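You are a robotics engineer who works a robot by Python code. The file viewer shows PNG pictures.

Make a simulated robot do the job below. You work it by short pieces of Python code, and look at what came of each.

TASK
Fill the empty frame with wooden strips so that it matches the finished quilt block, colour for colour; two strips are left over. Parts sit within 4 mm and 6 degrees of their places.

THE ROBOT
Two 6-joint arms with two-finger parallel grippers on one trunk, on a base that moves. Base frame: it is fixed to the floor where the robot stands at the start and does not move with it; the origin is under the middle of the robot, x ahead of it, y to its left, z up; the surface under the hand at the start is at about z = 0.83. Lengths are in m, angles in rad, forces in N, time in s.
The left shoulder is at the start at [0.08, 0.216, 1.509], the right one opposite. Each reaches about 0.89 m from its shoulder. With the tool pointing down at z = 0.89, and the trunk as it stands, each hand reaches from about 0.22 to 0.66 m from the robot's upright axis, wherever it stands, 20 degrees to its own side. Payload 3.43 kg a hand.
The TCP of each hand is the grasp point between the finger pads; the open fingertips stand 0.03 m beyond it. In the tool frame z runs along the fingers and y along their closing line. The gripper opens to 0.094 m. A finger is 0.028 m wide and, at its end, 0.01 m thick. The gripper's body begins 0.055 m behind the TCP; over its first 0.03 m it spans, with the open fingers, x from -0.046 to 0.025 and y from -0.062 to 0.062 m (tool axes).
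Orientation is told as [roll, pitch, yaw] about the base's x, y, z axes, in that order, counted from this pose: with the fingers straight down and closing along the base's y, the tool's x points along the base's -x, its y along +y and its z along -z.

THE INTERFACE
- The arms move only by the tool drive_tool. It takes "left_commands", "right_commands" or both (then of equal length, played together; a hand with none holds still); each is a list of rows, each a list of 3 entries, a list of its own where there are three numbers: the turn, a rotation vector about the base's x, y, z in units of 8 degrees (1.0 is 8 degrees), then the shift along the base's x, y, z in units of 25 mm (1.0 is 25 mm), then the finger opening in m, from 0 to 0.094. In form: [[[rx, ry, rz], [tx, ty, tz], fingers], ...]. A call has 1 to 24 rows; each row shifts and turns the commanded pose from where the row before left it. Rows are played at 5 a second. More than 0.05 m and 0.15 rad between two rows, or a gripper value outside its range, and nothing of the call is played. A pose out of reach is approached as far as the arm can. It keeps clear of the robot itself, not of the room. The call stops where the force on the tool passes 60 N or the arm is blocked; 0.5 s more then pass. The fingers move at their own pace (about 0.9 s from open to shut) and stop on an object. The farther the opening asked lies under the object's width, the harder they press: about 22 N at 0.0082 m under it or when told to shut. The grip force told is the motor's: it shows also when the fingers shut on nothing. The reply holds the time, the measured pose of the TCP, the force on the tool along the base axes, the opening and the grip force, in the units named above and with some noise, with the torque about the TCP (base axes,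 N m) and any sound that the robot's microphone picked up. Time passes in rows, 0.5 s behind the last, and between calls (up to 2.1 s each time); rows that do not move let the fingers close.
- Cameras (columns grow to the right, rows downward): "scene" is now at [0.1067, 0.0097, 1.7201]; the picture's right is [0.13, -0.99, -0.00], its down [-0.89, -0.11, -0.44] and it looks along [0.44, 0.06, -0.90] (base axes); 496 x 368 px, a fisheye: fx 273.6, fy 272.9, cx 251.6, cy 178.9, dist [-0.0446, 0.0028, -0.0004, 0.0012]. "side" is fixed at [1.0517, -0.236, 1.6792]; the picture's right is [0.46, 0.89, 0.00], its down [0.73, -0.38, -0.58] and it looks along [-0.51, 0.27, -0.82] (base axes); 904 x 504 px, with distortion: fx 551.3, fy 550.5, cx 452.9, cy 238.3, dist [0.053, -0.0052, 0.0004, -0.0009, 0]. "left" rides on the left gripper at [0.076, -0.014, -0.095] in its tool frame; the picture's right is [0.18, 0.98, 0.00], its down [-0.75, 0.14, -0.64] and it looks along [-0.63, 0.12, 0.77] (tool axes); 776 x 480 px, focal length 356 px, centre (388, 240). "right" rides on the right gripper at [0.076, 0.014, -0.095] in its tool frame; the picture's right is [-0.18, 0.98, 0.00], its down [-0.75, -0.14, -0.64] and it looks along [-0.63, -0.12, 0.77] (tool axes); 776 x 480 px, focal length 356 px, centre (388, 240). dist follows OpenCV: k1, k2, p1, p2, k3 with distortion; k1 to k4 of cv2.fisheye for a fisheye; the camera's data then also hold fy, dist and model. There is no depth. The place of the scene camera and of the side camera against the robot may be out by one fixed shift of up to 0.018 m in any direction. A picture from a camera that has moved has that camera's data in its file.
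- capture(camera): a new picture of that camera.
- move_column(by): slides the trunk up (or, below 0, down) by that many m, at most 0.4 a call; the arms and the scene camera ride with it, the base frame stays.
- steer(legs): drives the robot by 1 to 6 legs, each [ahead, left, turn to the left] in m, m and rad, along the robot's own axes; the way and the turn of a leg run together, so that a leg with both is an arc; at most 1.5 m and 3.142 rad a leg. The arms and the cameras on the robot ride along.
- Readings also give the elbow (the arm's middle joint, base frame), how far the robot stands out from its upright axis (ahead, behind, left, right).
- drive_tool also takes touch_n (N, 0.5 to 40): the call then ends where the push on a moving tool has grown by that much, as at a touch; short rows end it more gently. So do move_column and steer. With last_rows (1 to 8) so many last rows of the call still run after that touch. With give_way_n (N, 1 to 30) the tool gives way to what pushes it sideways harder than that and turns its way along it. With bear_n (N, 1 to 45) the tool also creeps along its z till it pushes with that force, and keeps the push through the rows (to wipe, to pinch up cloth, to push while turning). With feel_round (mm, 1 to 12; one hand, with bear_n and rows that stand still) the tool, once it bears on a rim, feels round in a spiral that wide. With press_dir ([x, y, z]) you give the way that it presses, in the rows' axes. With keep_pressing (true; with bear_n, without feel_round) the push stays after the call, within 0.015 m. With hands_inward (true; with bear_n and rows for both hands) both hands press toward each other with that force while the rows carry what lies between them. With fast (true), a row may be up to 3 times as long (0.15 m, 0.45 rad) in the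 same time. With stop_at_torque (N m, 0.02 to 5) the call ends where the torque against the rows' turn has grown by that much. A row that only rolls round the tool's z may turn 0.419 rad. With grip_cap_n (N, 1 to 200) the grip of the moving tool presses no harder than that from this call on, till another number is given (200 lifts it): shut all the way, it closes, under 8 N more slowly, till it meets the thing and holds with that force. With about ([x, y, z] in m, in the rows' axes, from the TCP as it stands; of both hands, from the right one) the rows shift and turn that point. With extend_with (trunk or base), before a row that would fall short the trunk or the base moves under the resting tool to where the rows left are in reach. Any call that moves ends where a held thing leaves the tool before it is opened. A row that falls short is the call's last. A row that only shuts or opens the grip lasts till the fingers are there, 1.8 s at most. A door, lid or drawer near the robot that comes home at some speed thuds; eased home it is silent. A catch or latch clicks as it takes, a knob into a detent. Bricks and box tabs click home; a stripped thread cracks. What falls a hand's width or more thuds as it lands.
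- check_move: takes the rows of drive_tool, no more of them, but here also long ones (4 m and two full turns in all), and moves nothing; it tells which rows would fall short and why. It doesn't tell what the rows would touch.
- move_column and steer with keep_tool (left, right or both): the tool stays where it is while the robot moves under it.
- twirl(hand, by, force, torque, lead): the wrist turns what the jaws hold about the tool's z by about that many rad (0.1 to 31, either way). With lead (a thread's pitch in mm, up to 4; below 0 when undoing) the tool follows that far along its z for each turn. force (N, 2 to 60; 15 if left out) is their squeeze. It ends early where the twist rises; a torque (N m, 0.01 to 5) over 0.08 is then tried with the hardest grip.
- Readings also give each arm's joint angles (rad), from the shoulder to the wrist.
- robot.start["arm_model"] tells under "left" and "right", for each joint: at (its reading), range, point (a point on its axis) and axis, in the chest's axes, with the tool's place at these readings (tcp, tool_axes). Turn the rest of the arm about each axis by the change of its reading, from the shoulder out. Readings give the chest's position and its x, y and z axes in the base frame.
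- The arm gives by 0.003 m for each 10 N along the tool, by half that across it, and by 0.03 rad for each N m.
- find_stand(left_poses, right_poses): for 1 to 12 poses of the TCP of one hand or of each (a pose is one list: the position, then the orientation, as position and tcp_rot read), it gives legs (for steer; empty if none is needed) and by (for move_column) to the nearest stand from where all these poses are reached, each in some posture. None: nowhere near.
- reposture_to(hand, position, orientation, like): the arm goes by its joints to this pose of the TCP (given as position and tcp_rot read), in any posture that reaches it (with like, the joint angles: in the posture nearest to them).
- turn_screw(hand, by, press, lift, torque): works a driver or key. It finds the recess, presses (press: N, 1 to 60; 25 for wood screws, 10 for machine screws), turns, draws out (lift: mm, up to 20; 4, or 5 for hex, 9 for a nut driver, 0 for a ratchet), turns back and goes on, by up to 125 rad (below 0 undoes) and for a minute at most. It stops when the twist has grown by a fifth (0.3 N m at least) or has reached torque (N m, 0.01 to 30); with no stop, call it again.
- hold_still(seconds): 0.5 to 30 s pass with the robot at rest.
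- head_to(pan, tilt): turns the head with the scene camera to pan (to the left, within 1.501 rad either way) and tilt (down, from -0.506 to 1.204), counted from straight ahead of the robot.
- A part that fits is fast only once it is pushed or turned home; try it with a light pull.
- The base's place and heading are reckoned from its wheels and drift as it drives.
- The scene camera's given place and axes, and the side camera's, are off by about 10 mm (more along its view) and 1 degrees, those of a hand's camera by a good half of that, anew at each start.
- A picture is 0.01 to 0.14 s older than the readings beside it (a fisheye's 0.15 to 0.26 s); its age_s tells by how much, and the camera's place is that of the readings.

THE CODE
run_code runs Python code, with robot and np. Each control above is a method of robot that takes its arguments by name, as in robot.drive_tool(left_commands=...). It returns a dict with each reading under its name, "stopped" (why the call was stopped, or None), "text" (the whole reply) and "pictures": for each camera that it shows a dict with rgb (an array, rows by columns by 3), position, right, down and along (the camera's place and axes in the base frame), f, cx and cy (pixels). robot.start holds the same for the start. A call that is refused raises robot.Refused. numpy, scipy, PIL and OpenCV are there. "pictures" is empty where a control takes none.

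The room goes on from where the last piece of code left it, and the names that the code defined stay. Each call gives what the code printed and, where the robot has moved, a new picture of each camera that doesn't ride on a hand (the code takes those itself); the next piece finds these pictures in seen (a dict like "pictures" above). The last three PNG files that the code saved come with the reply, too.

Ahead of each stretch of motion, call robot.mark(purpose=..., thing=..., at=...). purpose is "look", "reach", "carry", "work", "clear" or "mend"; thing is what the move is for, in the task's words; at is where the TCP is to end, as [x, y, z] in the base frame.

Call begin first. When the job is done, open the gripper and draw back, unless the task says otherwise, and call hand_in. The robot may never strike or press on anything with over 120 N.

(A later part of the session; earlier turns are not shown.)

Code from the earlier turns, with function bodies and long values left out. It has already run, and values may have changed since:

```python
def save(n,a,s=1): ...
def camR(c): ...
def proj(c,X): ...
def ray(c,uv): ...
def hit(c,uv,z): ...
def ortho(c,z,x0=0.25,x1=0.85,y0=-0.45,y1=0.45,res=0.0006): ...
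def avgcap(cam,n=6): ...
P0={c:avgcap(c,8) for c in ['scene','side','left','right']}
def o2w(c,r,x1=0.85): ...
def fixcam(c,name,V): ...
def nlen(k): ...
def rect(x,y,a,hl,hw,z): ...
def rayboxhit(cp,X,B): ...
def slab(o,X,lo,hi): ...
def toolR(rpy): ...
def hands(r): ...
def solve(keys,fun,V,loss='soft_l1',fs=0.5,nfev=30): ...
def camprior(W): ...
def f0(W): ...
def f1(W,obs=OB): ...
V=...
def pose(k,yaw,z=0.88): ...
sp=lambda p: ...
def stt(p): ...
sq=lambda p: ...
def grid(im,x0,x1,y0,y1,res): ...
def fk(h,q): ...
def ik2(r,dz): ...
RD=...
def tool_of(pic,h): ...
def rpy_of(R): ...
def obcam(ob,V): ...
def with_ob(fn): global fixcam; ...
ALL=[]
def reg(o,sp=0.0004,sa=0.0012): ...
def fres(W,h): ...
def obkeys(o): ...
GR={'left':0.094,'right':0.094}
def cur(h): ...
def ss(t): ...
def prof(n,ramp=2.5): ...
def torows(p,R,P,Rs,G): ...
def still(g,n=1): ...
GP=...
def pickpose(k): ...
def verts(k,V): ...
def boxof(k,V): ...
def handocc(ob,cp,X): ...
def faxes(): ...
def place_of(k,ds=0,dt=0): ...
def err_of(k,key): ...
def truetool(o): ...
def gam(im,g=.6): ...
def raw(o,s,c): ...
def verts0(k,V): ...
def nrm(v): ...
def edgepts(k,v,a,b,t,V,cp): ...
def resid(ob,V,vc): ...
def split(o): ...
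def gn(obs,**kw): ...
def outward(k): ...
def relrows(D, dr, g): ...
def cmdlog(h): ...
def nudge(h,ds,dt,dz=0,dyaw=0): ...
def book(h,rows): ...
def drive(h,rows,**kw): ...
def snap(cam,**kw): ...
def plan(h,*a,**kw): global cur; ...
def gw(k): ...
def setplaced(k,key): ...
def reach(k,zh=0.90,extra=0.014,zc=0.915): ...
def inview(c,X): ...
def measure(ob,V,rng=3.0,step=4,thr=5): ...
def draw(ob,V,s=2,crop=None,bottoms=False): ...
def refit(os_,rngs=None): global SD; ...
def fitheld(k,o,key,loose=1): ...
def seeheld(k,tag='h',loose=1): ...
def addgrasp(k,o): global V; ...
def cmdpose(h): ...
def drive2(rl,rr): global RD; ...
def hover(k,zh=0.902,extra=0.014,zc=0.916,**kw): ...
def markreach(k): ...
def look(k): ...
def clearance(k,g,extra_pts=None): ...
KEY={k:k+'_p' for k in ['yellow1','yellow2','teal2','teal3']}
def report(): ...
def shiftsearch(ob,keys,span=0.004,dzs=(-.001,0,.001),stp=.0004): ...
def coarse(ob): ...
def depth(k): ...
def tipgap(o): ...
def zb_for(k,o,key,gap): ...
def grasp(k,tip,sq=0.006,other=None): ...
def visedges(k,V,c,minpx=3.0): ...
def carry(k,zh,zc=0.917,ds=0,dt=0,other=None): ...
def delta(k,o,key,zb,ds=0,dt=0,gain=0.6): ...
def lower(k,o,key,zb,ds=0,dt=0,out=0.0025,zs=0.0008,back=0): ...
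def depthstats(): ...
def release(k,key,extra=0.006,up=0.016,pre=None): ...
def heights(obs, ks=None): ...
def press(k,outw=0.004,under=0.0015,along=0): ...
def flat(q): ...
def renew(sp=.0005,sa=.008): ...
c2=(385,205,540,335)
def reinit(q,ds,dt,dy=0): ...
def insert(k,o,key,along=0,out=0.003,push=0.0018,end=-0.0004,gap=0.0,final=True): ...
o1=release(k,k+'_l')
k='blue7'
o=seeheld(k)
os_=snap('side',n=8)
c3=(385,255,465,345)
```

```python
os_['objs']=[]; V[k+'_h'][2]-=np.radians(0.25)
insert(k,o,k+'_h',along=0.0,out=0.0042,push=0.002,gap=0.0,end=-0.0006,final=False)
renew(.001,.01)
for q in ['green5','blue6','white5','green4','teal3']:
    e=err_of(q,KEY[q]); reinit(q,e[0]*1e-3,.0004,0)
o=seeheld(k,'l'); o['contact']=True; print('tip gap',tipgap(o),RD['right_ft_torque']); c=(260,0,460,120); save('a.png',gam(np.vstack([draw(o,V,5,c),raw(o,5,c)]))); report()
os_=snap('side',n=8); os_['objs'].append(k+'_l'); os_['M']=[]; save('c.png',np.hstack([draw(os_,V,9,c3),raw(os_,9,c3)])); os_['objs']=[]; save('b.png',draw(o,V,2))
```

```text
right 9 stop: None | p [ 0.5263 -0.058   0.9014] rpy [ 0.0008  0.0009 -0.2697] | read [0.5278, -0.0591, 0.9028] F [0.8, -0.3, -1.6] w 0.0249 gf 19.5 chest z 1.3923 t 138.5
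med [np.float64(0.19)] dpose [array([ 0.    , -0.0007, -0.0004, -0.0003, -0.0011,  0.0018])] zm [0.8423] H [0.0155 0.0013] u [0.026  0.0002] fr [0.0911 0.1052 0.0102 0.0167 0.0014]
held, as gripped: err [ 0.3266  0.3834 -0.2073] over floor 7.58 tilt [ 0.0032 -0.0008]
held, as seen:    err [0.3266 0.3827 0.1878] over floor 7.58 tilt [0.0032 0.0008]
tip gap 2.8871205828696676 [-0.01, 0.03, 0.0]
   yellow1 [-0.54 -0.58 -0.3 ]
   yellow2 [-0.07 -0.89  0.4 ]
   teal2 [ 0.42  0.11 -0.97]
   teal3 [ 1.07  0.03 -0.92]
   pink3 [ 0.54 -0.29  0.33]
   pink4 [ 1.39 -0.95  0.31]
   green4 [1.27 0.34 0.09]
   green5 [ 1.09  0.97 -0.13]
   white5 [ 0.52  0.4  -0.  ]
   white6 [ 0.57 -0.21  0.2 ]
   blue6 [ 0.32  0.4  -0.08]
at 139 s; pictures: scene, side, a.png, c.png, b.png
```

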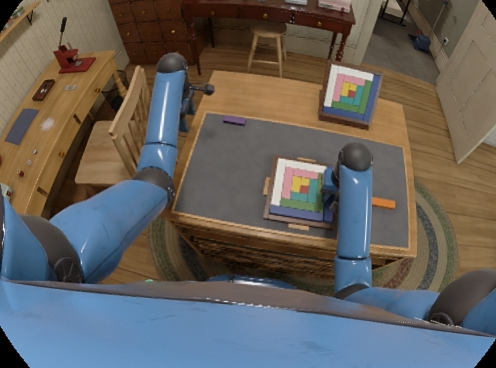

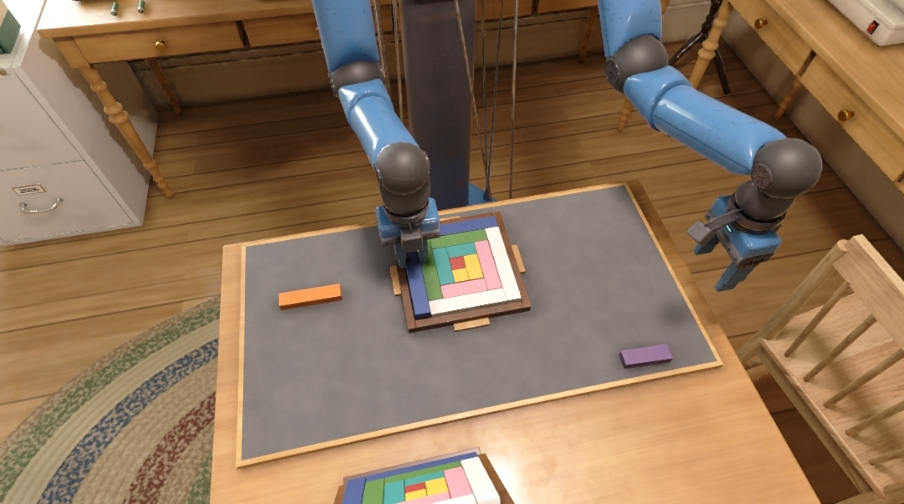

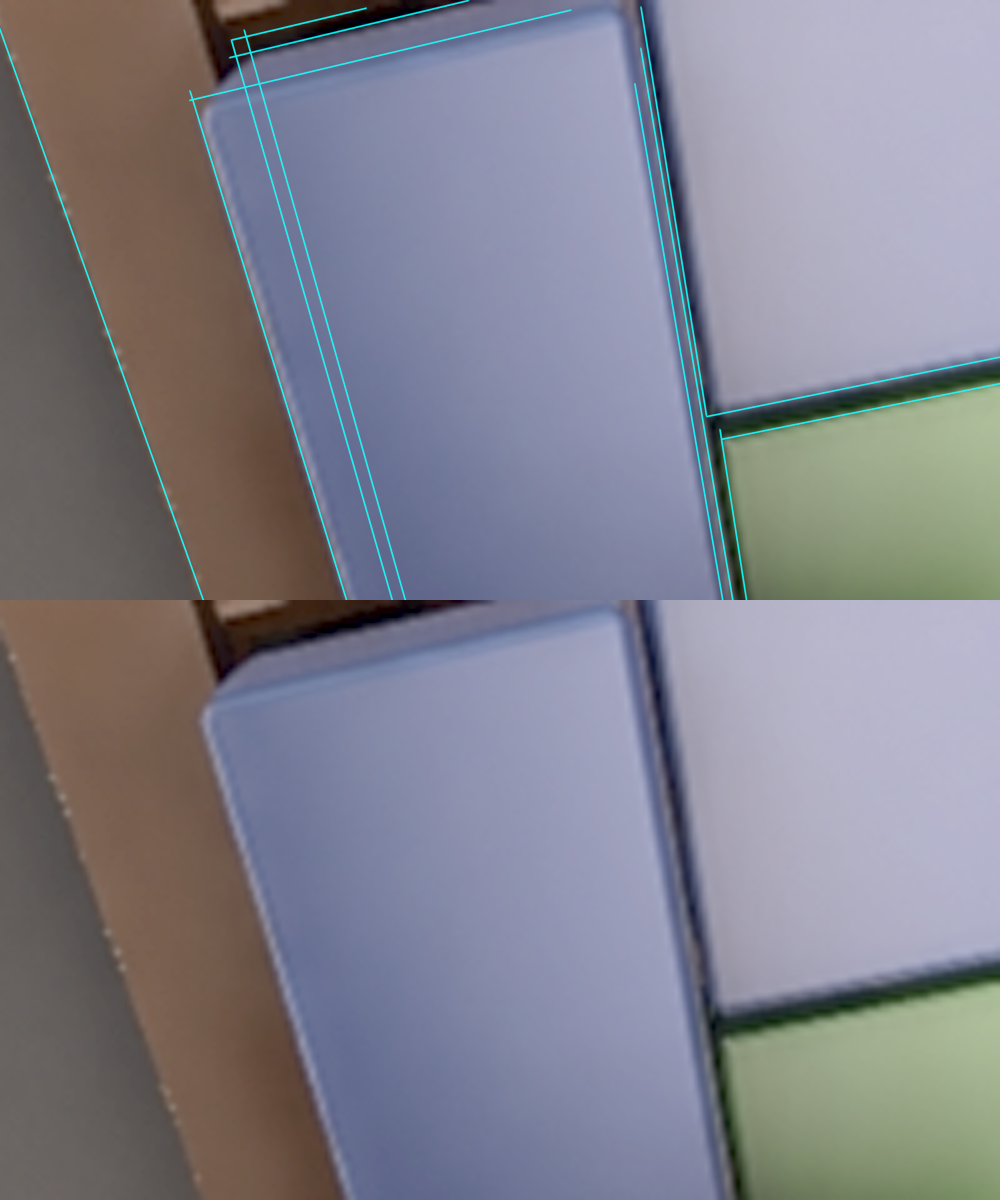

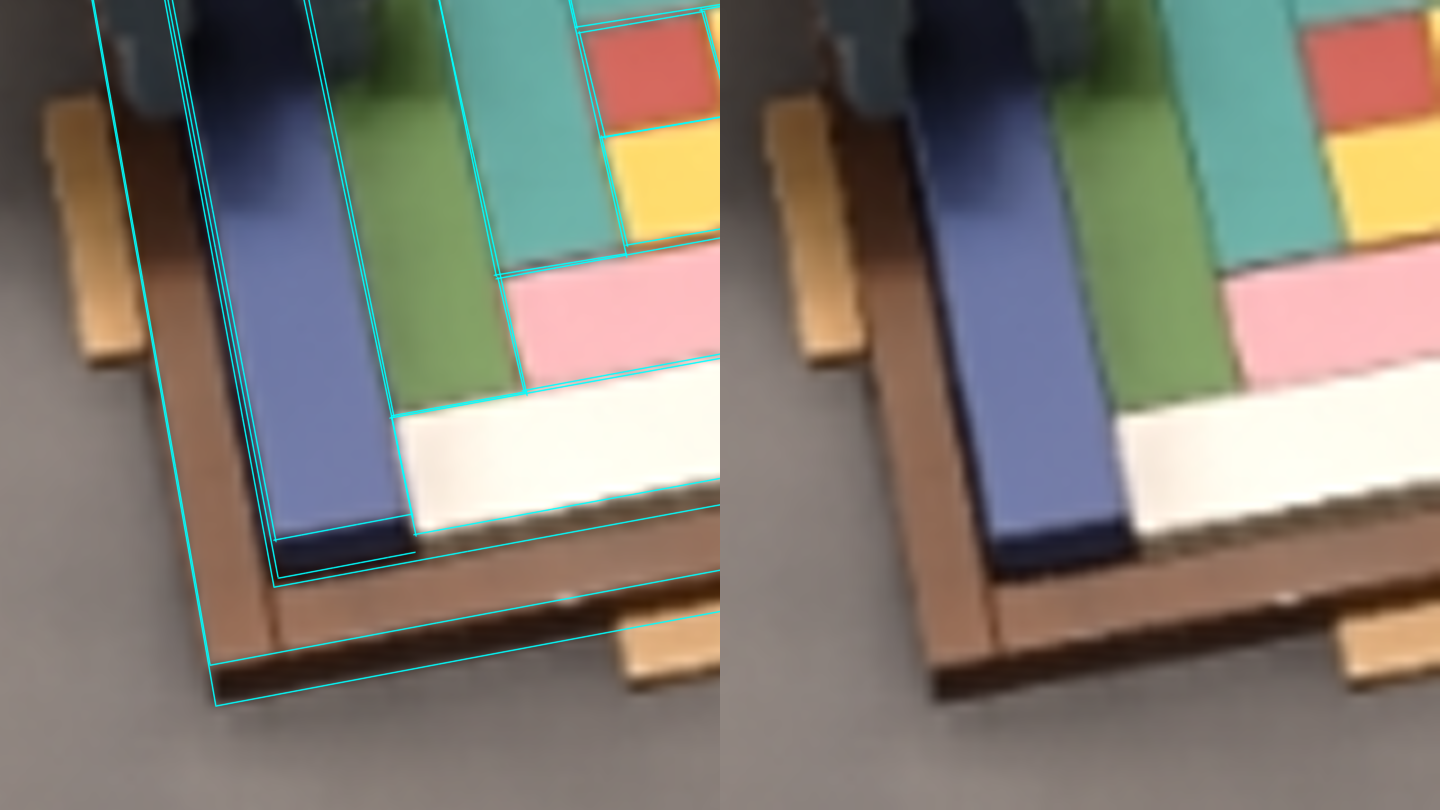

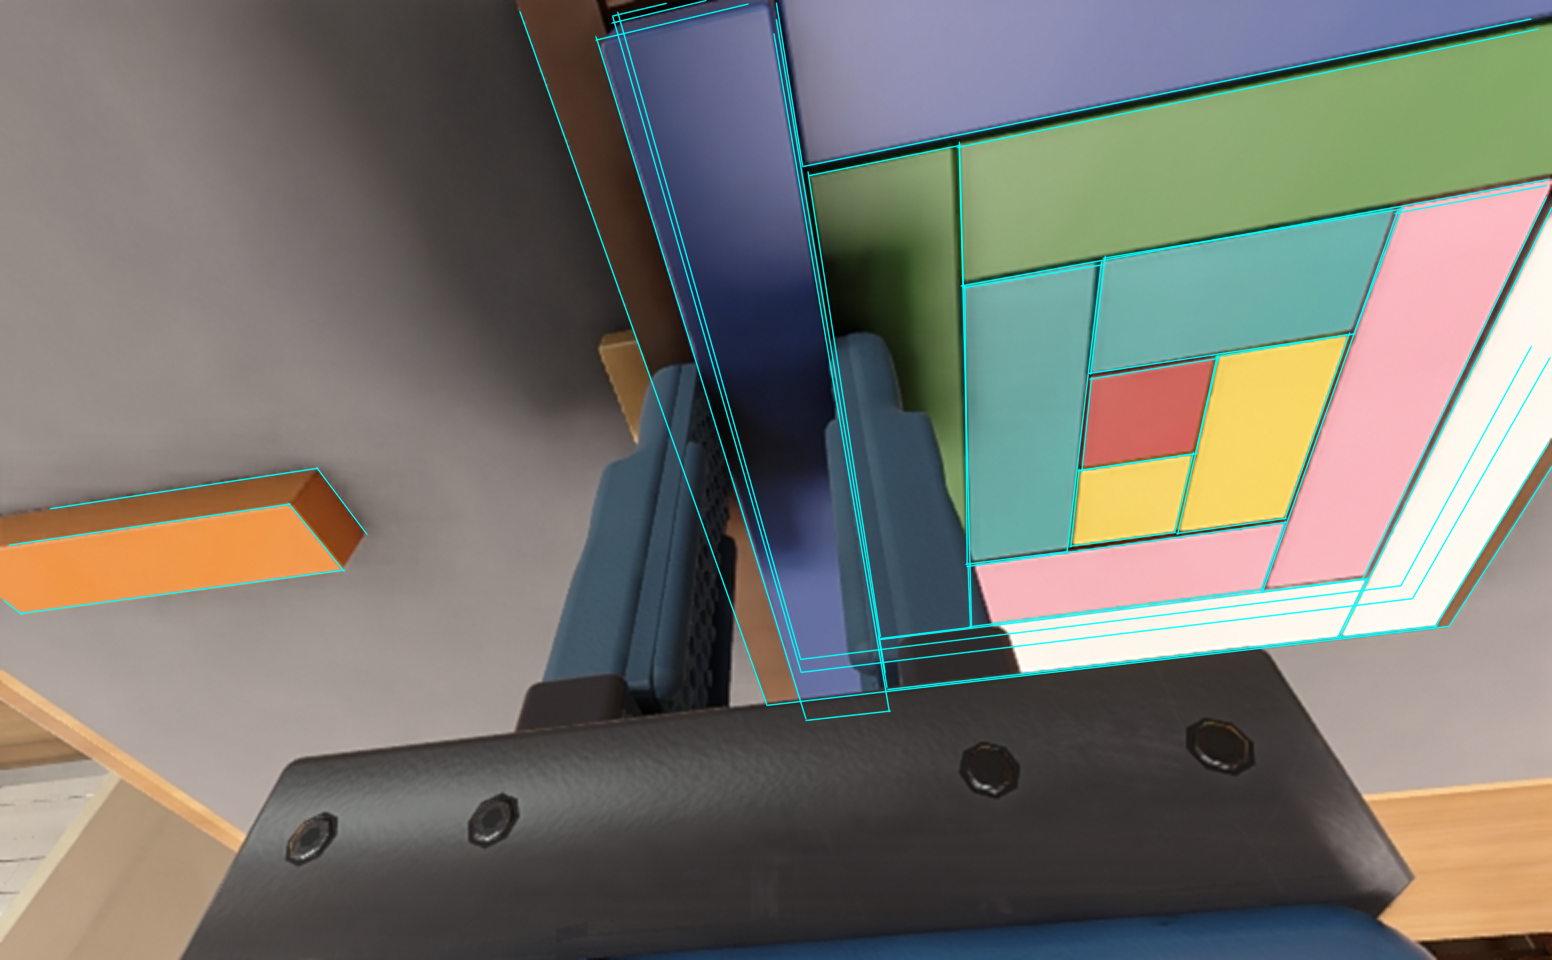

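```python
a_,n_,l_=faxes(); dxy=-0.0003*n_+0.0001*l_
drive('right',relrows([np.r_[dxy,-0.0014],np.r_[dxy,-0.0031]],[0,0,0],GR['right'])+still(GR['right'],2)); print(RD['right_ft_torque'])
o=seeheld(k,'m'); o['contact']=True; print('tip gap',tipgap(o)); save('a.png',gam(np.vstack([draw(o,V,5,c),raw(o,5,c)])))
os_=snap('side',n=8); os_['objs'].append(k+'_m'); os_['M']=[]; save('c.png',np.hstack([draw(os_,V,9,c3),raw(os_,9,c3)])); os_['objs']=[]
```

```text
right 4 stop: None | p [ 0.5262 -0.059   0.8981] rpy [ 0.0002  0.0014 -0.2699] | read [0.5264, -0.0567, 0.8983] F [-0.5, -0.5, 0.0] w 0.0249 gf 19.2 chest z 1.3924 t 139.4
[0.0, 0.01, 0.0]
med [np.float64(0.16)] dpose [array([-0.0001,  0.0004, -0.0005,  0.0002, -0.0007,  0.002 ])] zm [0.8423] H [0.0155 0.0013] u [0.026  0.0002] fr [0.0911 0.1052 0.0102 0.0167 0.0014]
held, as gripped: err [ 0.0191  0.4857 -0.2054] over floor 4.09 tilt [0.0029 0.0002]
held, as seen:    err [0.0189 0.5251 0.2122] over floor 4.09 tilt [0.0029 0.0019]
tip gap -0.5681662143752885
at 139 s; pictures: scene, side, a.png, c.png
```

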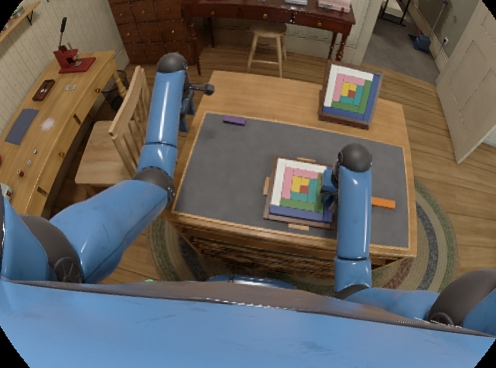

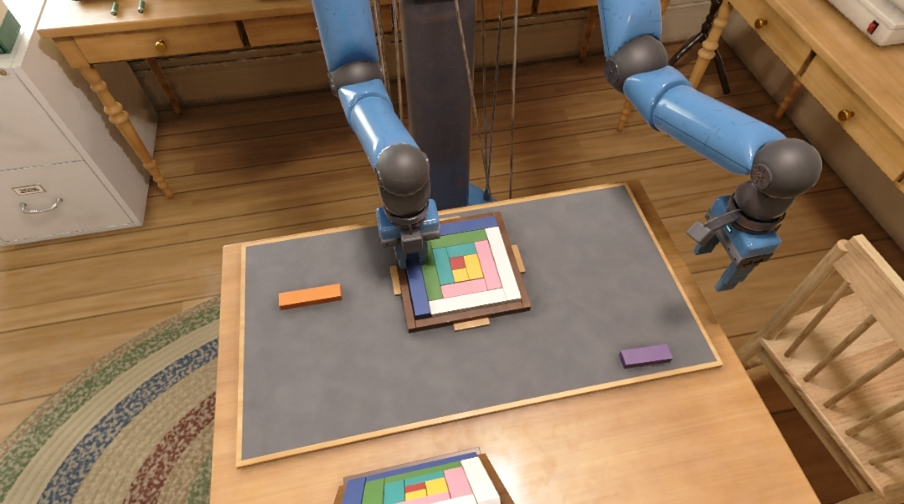

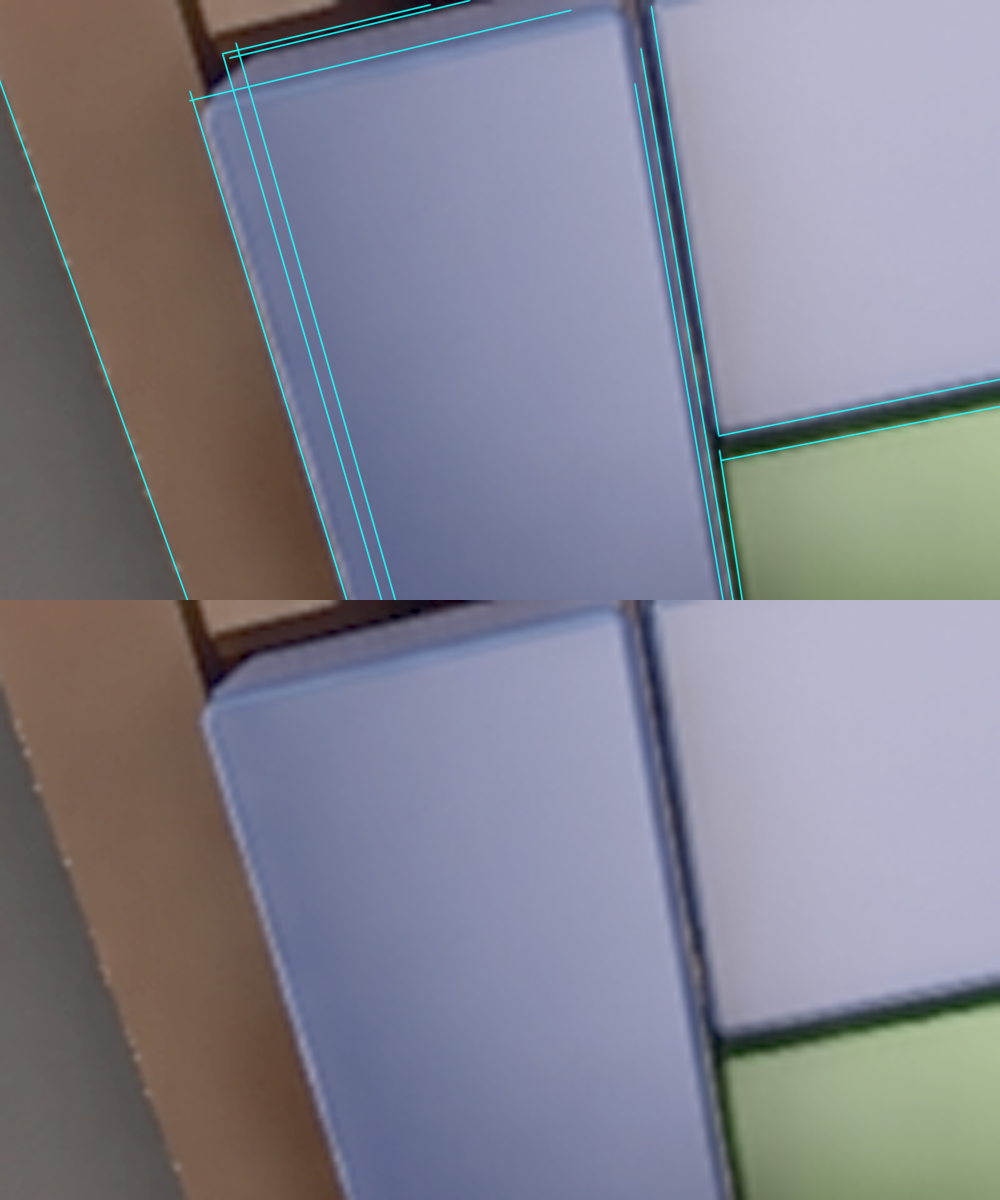

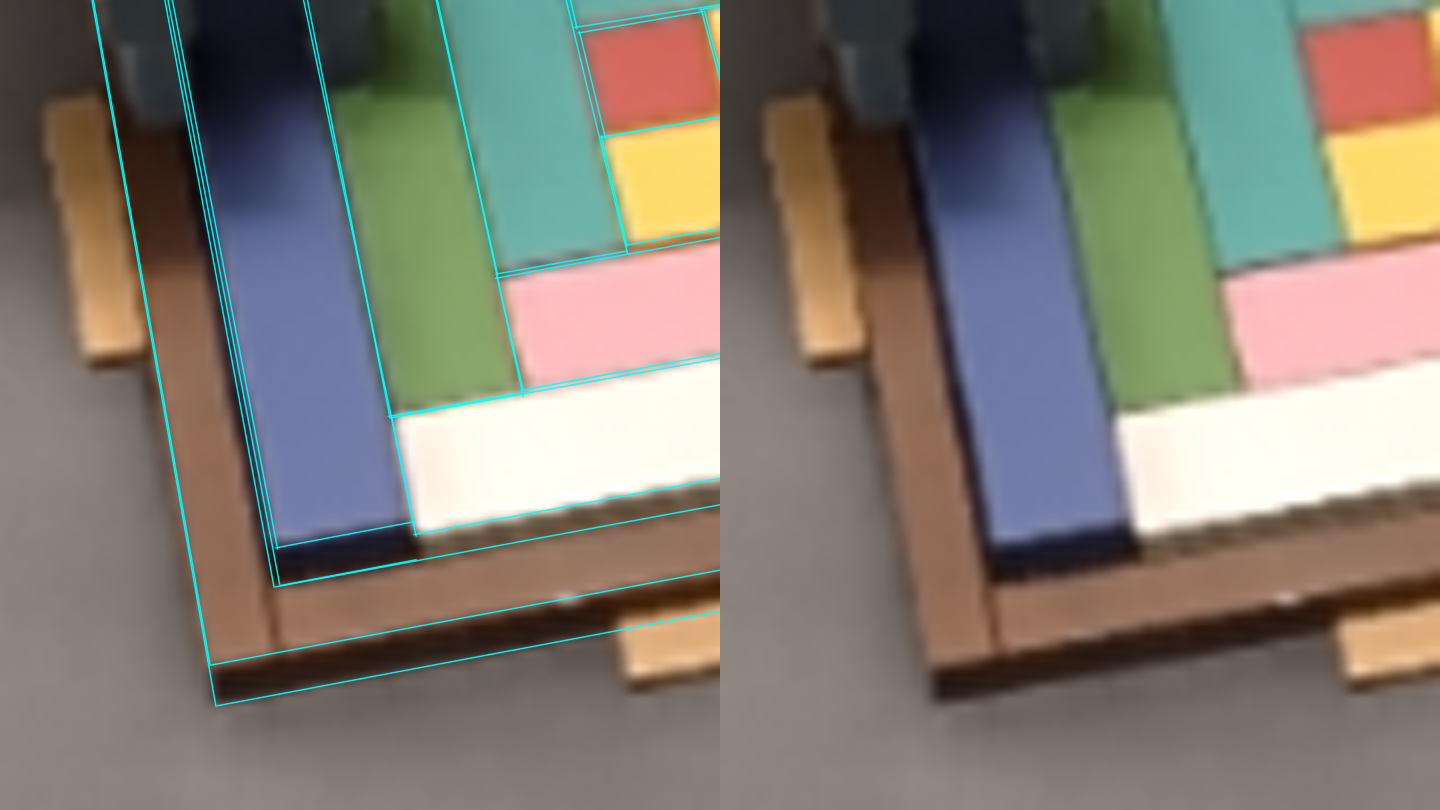

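```python
o1=release(k,k+'_m'); os_=snap('side',n=8); measure(os_,V,rng=1.8); heights([o1,os_],['blue7']); save('a.png',draw(o1,V,2)); save('b.png',gam(o1['pic']['rgb'],.8),2); save('c.png',np.hstack([draw(os_,V,9,c3),raw(os_,9,c3)]))
```

```text
right 4 stop: None | p [ 0.5261 -0.0587  0.9152] rpy [ 0.0006  0.0014 -0.269 ] | read [0.528, -0.0573, 0.9151] F [0.3, 0.5, 0.4] w 0.0306 gf 0.0 chest z 1.3924 t 141.0
med [np.float64(0.2)] dpose [array([ 0.0006,  0.0003, -0.0016,  0.0002,  0.0003,  0.0013])] zm [0.8423] H [0.0155 0.0013] u [0.026  0.0002] fr [0.0911 0.1052 0.0102 0.0167 0.0014]
   yellow1 [-0.05 -0.47 -0.24]
   yellow2 [-0.12 -0.79 -0.02]
   teal2 [ 0.37  0.33 -1.  ]
   teal3 [ 0.53 -0.12 -0.07]
   pink3 [ 1.03 -0.23  0.06]
   pink4 [ 0.64 -0.79  0.22]
   green4 [1.2  0.85 0.14]
   green5 [ 1.    0.63 -0.47]
   white5 [0.27 0.13 0.07]
   white6 [ 0.57 -0.08  0.06]
   blue6 [ 0.22  1.25 -0.09]
   blue7 [0.02 0.74 0.2 ]
   blue7 err [0.89 1.05 0.21] dz 1.61 +- 1.47 tilt deg [-0.3 -0. ]
at 141 s; pictures: scene, side, a.png, b.png, c.png
```

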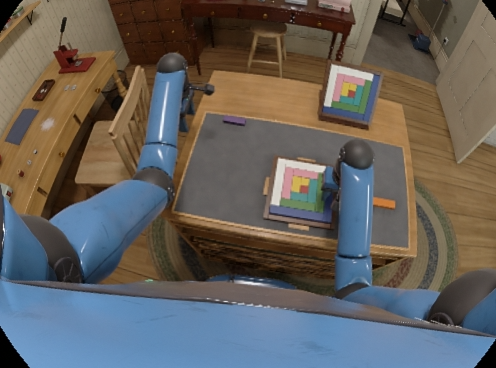

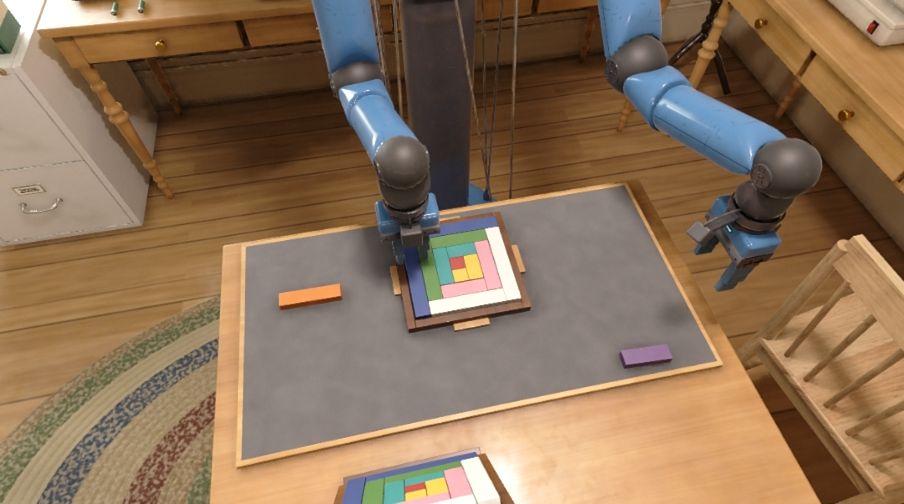

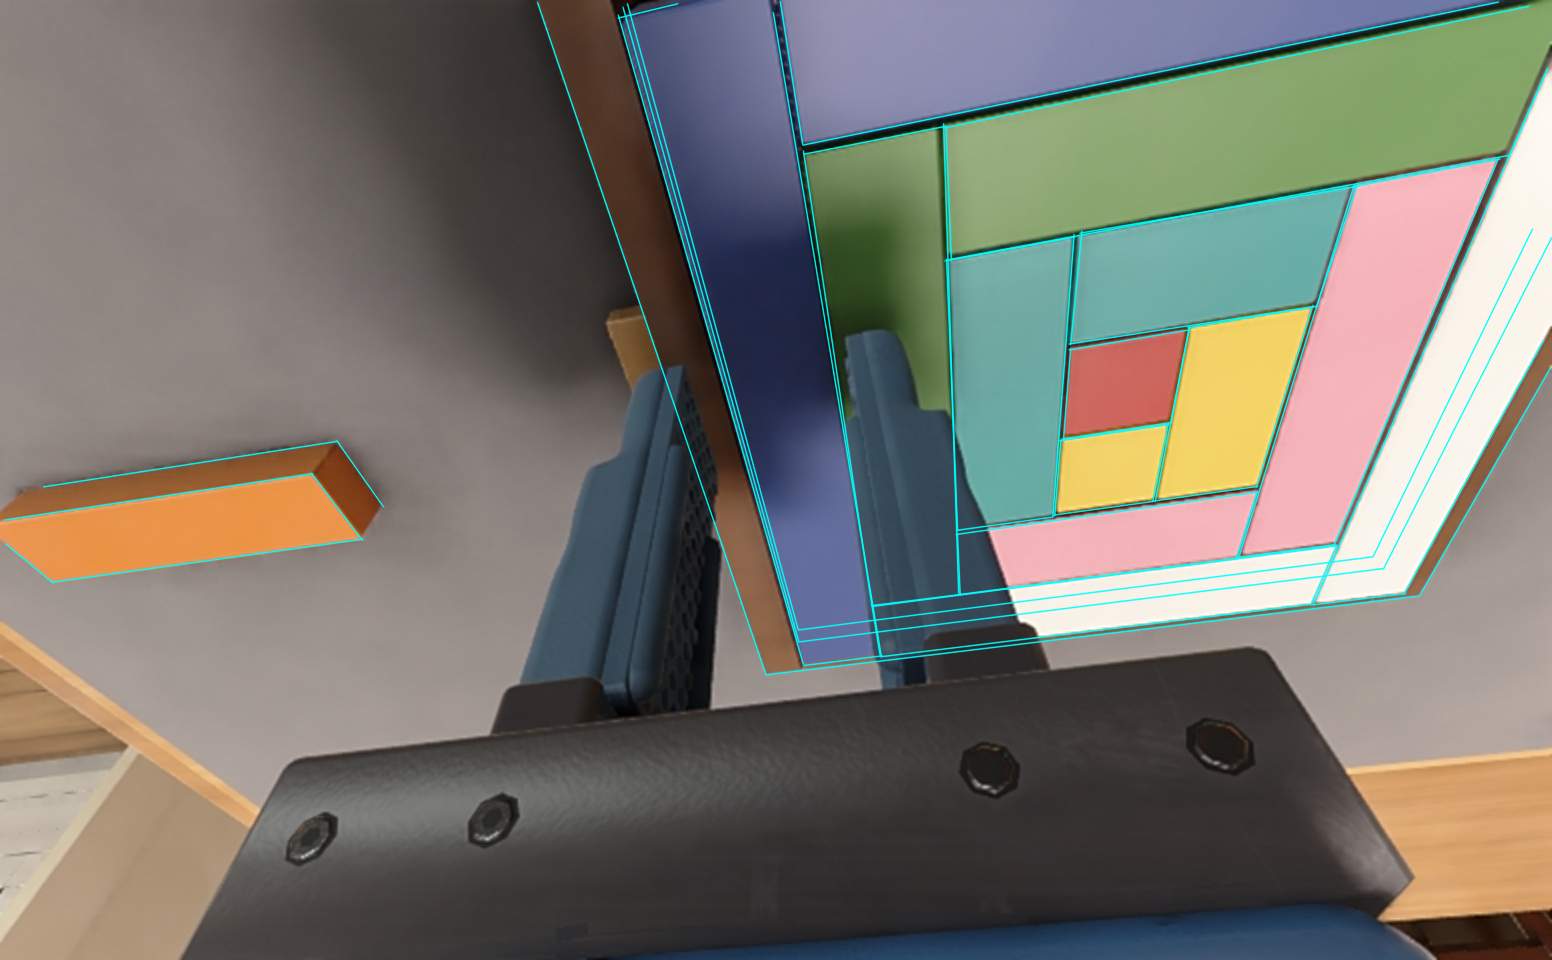

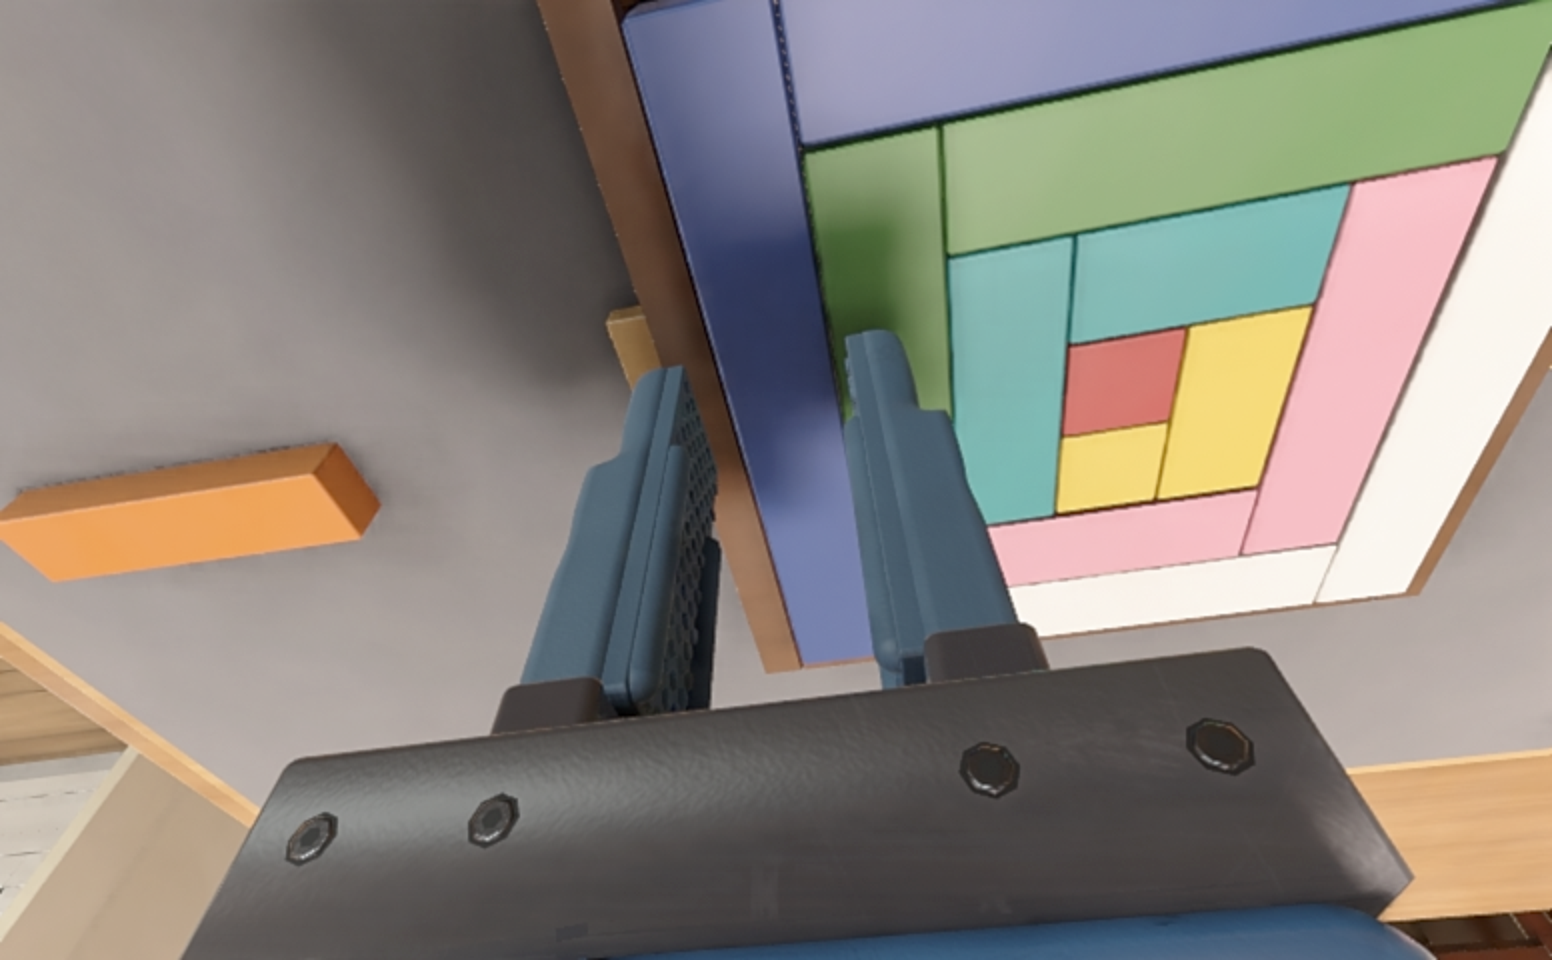

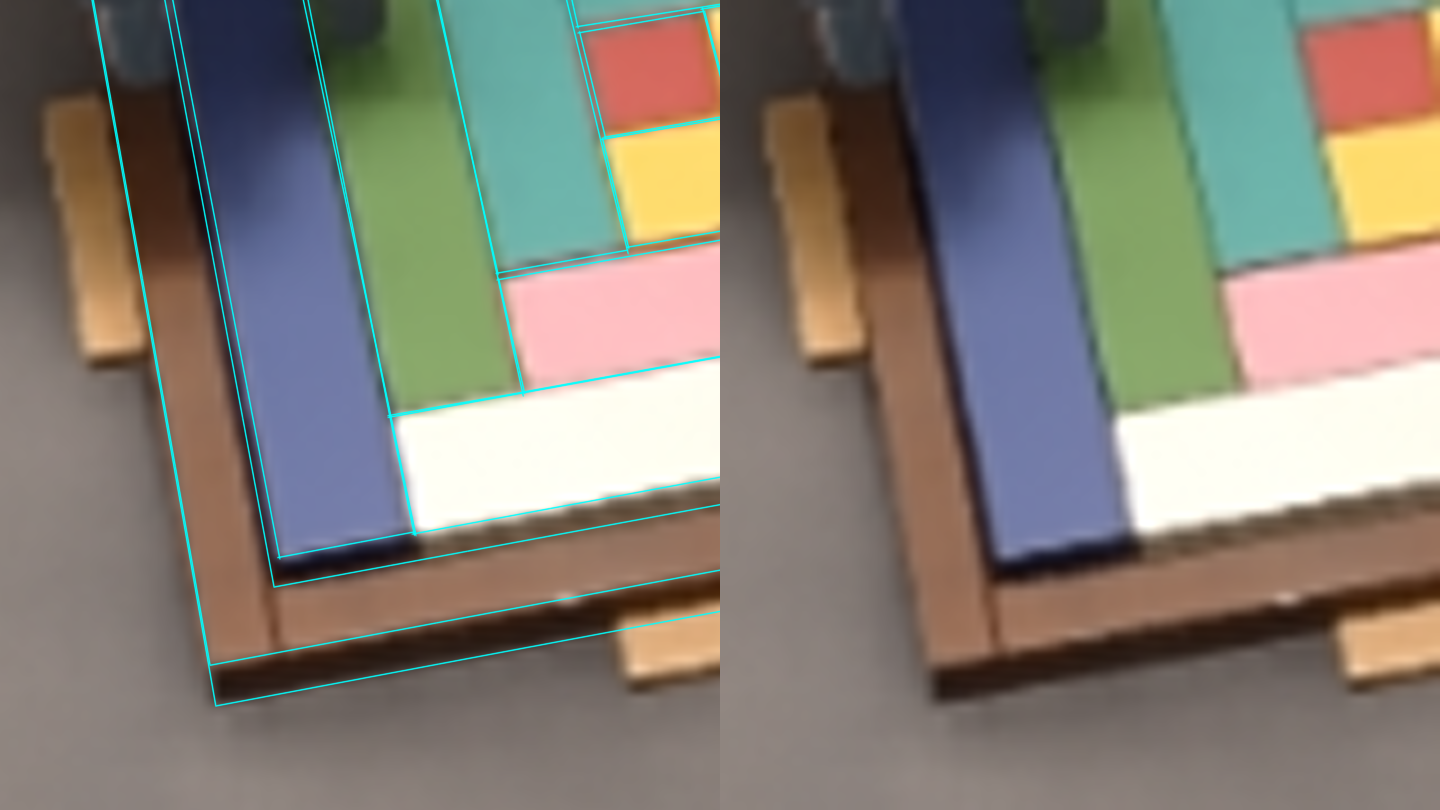

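```python
tg=[0.62,-0.29,0.96]; rows=plan('right',tg,rpy_of(cmdpose('right')[1])[2],g=0.094); ck=robot.check_move(right_commands=rows)['text']; print(ck)
robot.mark(purpose='clear',thing='frame',at=tg)
if 'every row' in ck: drive('right',rows)
os_=snap('side',n=10); measure(os_,V,rng=1.8); SD=gn(ALL); report(); heights([o1,os_],['white5','white6','blue6','blue7'])
save('a.png',np.hstack([draw(os_,V,5,c2),raw(os_,5,c2)])); sc=avgcap('scene',10); save('b.png',sc['rgb'][50:240,250:400],6)
d=np.abs(os_['pic']['rgb'].astype(int)-P0['side']['rgb']).astype(np.uint8); save('c.png',np.clip(d[170:504,220:740].astype(int)*2,0,255),2)
```

```text
every row is in reach
right 9 stop: None | p [ 0.6192 -0.291   0.9614] rpy [-0.0036 -0.0009 -0.2688] | read [0.6193, -0.2904, 0.962] F [-0.2, 0.1, -0.2] w 0.094 gf 0.1 chest z 1.3924 t 143.3
   yellow1 [-0.01 -0.35 -0.23]
   yellow2 [ 0.02 -0.62 -0.03]
   teal2 [ 0.49  0.5  -1.01]
   teal3 [ 0.66 -0.02 -0.09]
   pink3 [ 1.25 -0.1   0.09]
   pink4 [ 0.76 -0.56  0.24]
   green4 [1.29 1.06 0.14]
   green5 [ 1.06  0.7  -0.5 ]
   white5 [ 0.82  0.27 -0.02]
   white6 [0.47 0.15 0.  ]
   blue6 [ 0.3   1.35 -0.12]
   blue7 [0.16 0.82 0.18]
   white5 err [ 0.8   0.56 -0.12] dz -0.24 +- 0.64 tilt deg [-0.4  0.1]
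   white6 err [0.22 0.47 0.05] dz -0.34 +- 0.46 tilt deg [0.2 0. ]
   blue6 err [ 0.2   1.36 -0.13] dz -0.34 +- 0.40 tilt deg [ 3.8 -0. ]
   blue7 err [1.41 1.14 0.12] dz 1.80 +- 1.16 tilt deg [-0.3  0.3]
at 143 s; pictures: scene, side, a.png, b.png, c.png
```

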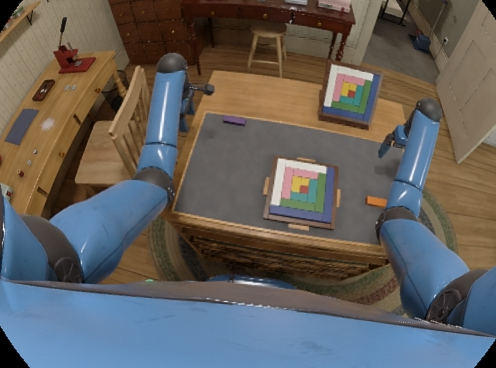

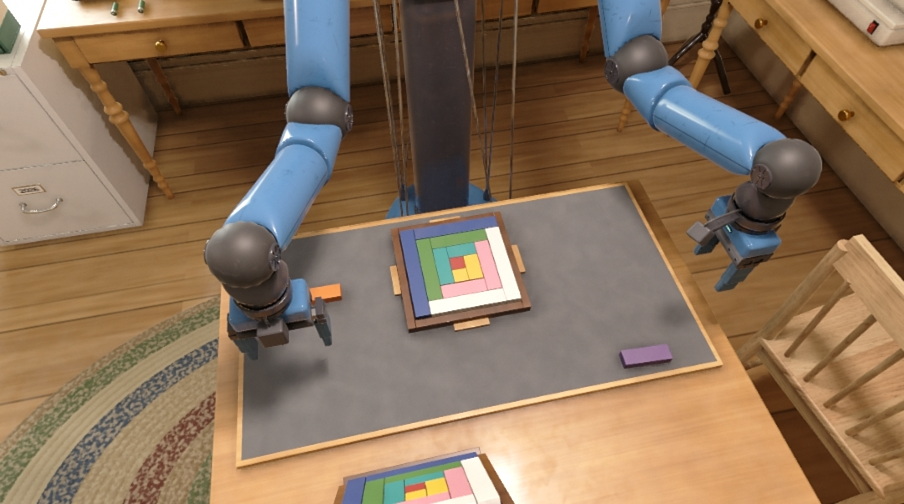

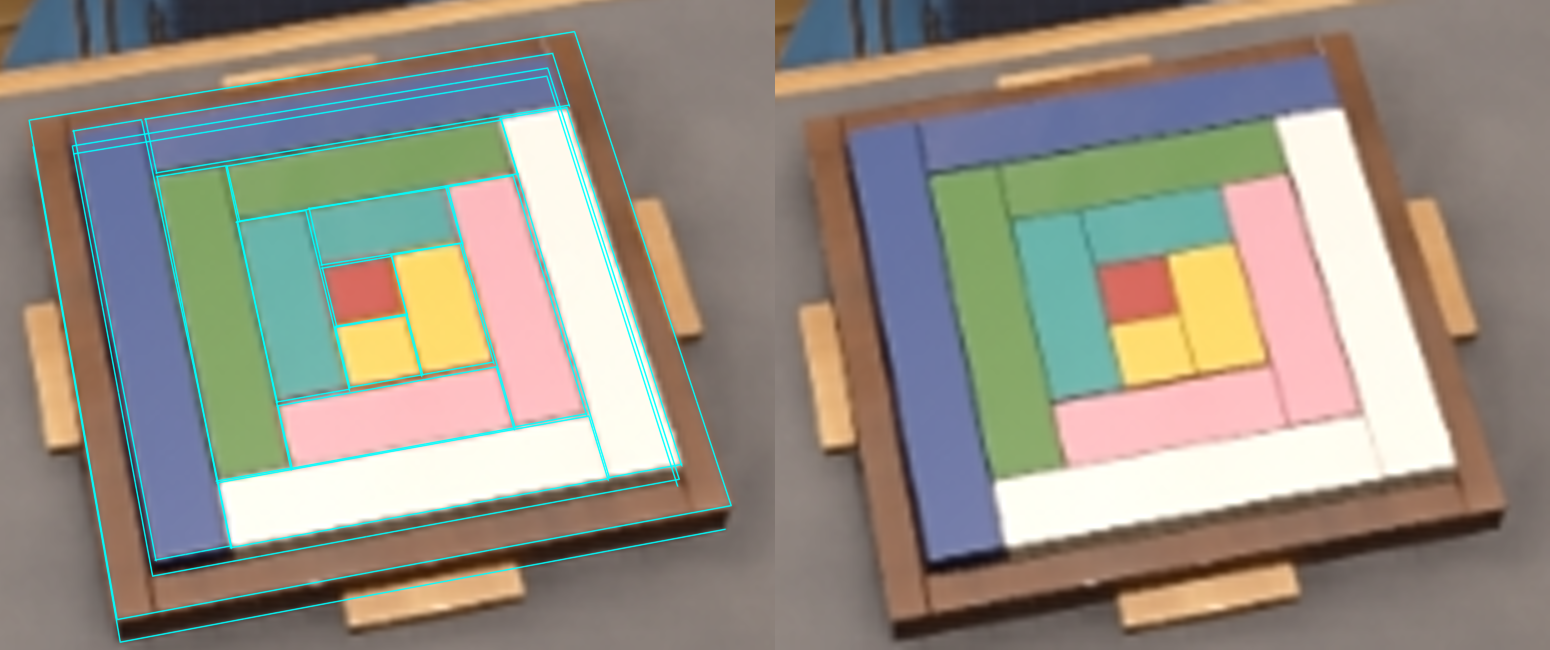

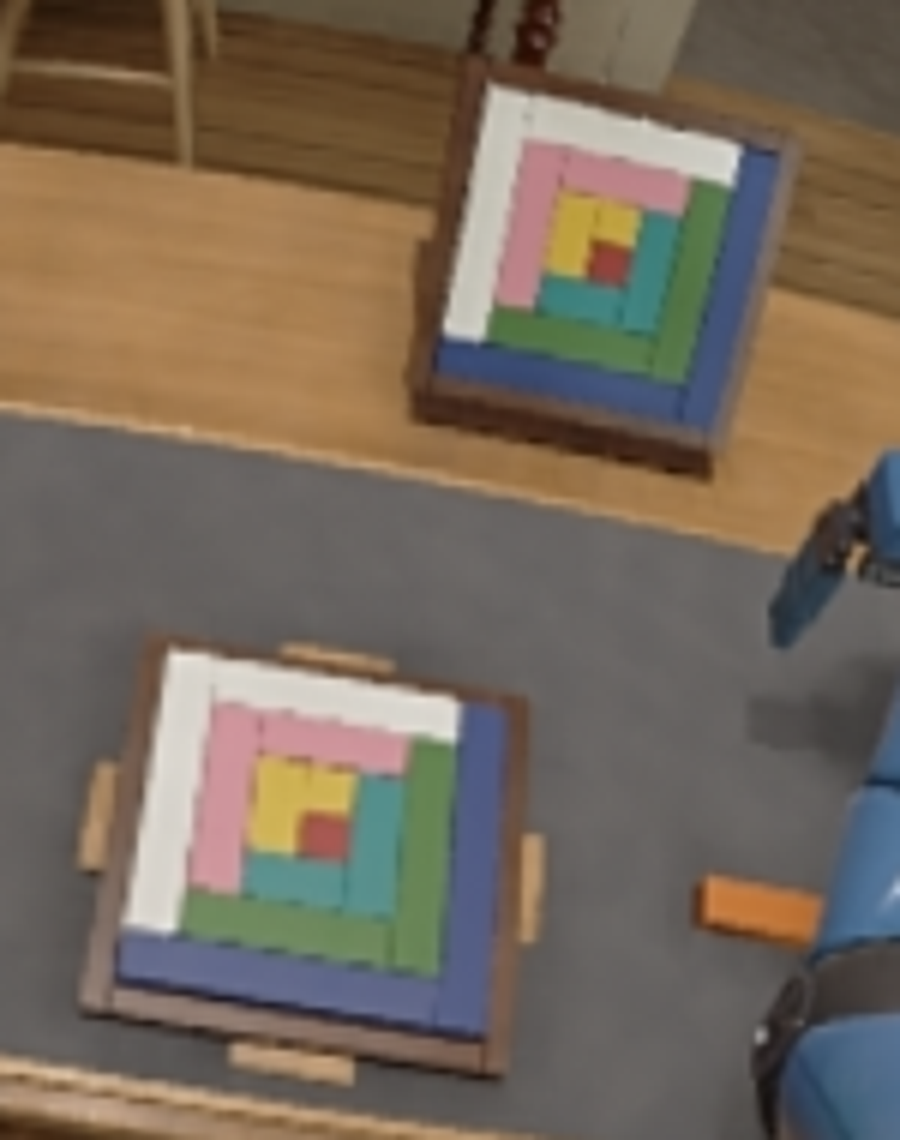

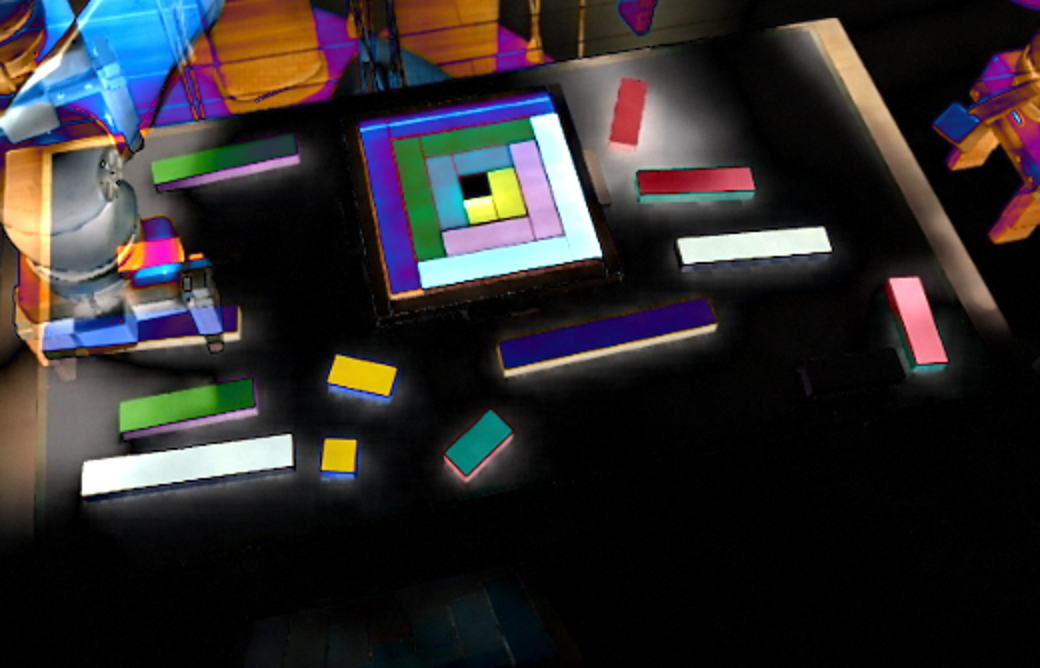

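```python
oR=snap('right'); refit([oR]); heights([o1,os_,oR],['blue7'])
save('a.png',draw(oR,V,2)); c=(596,0,776,260); save('b.png',gam(np.hstack([draw(oR,V,4,c),raw(oR,4,c)]),.7))
sc=avgcap('scene',16); save('c.png',gam(sc['rgb'][195:235,255:345],.7),16)
```

```text
med [np.float64(0.1)] dpose [array([-0.    ,  0.    , -0.    ,  0.    ,  0.0001,  0.    ])] zm [0.8423] H [0.0155 0.0013] u [0.026  0.0002] fr [0.0911 0.1052 0.0102 0.0167 0.0014]
   blue7 err [1.48 1.15 0.11] dz 1.85 +- 1.17 tilt deg [-0.3  0.3]
at 143 s; pictures: a.png, b.png, c.png
```

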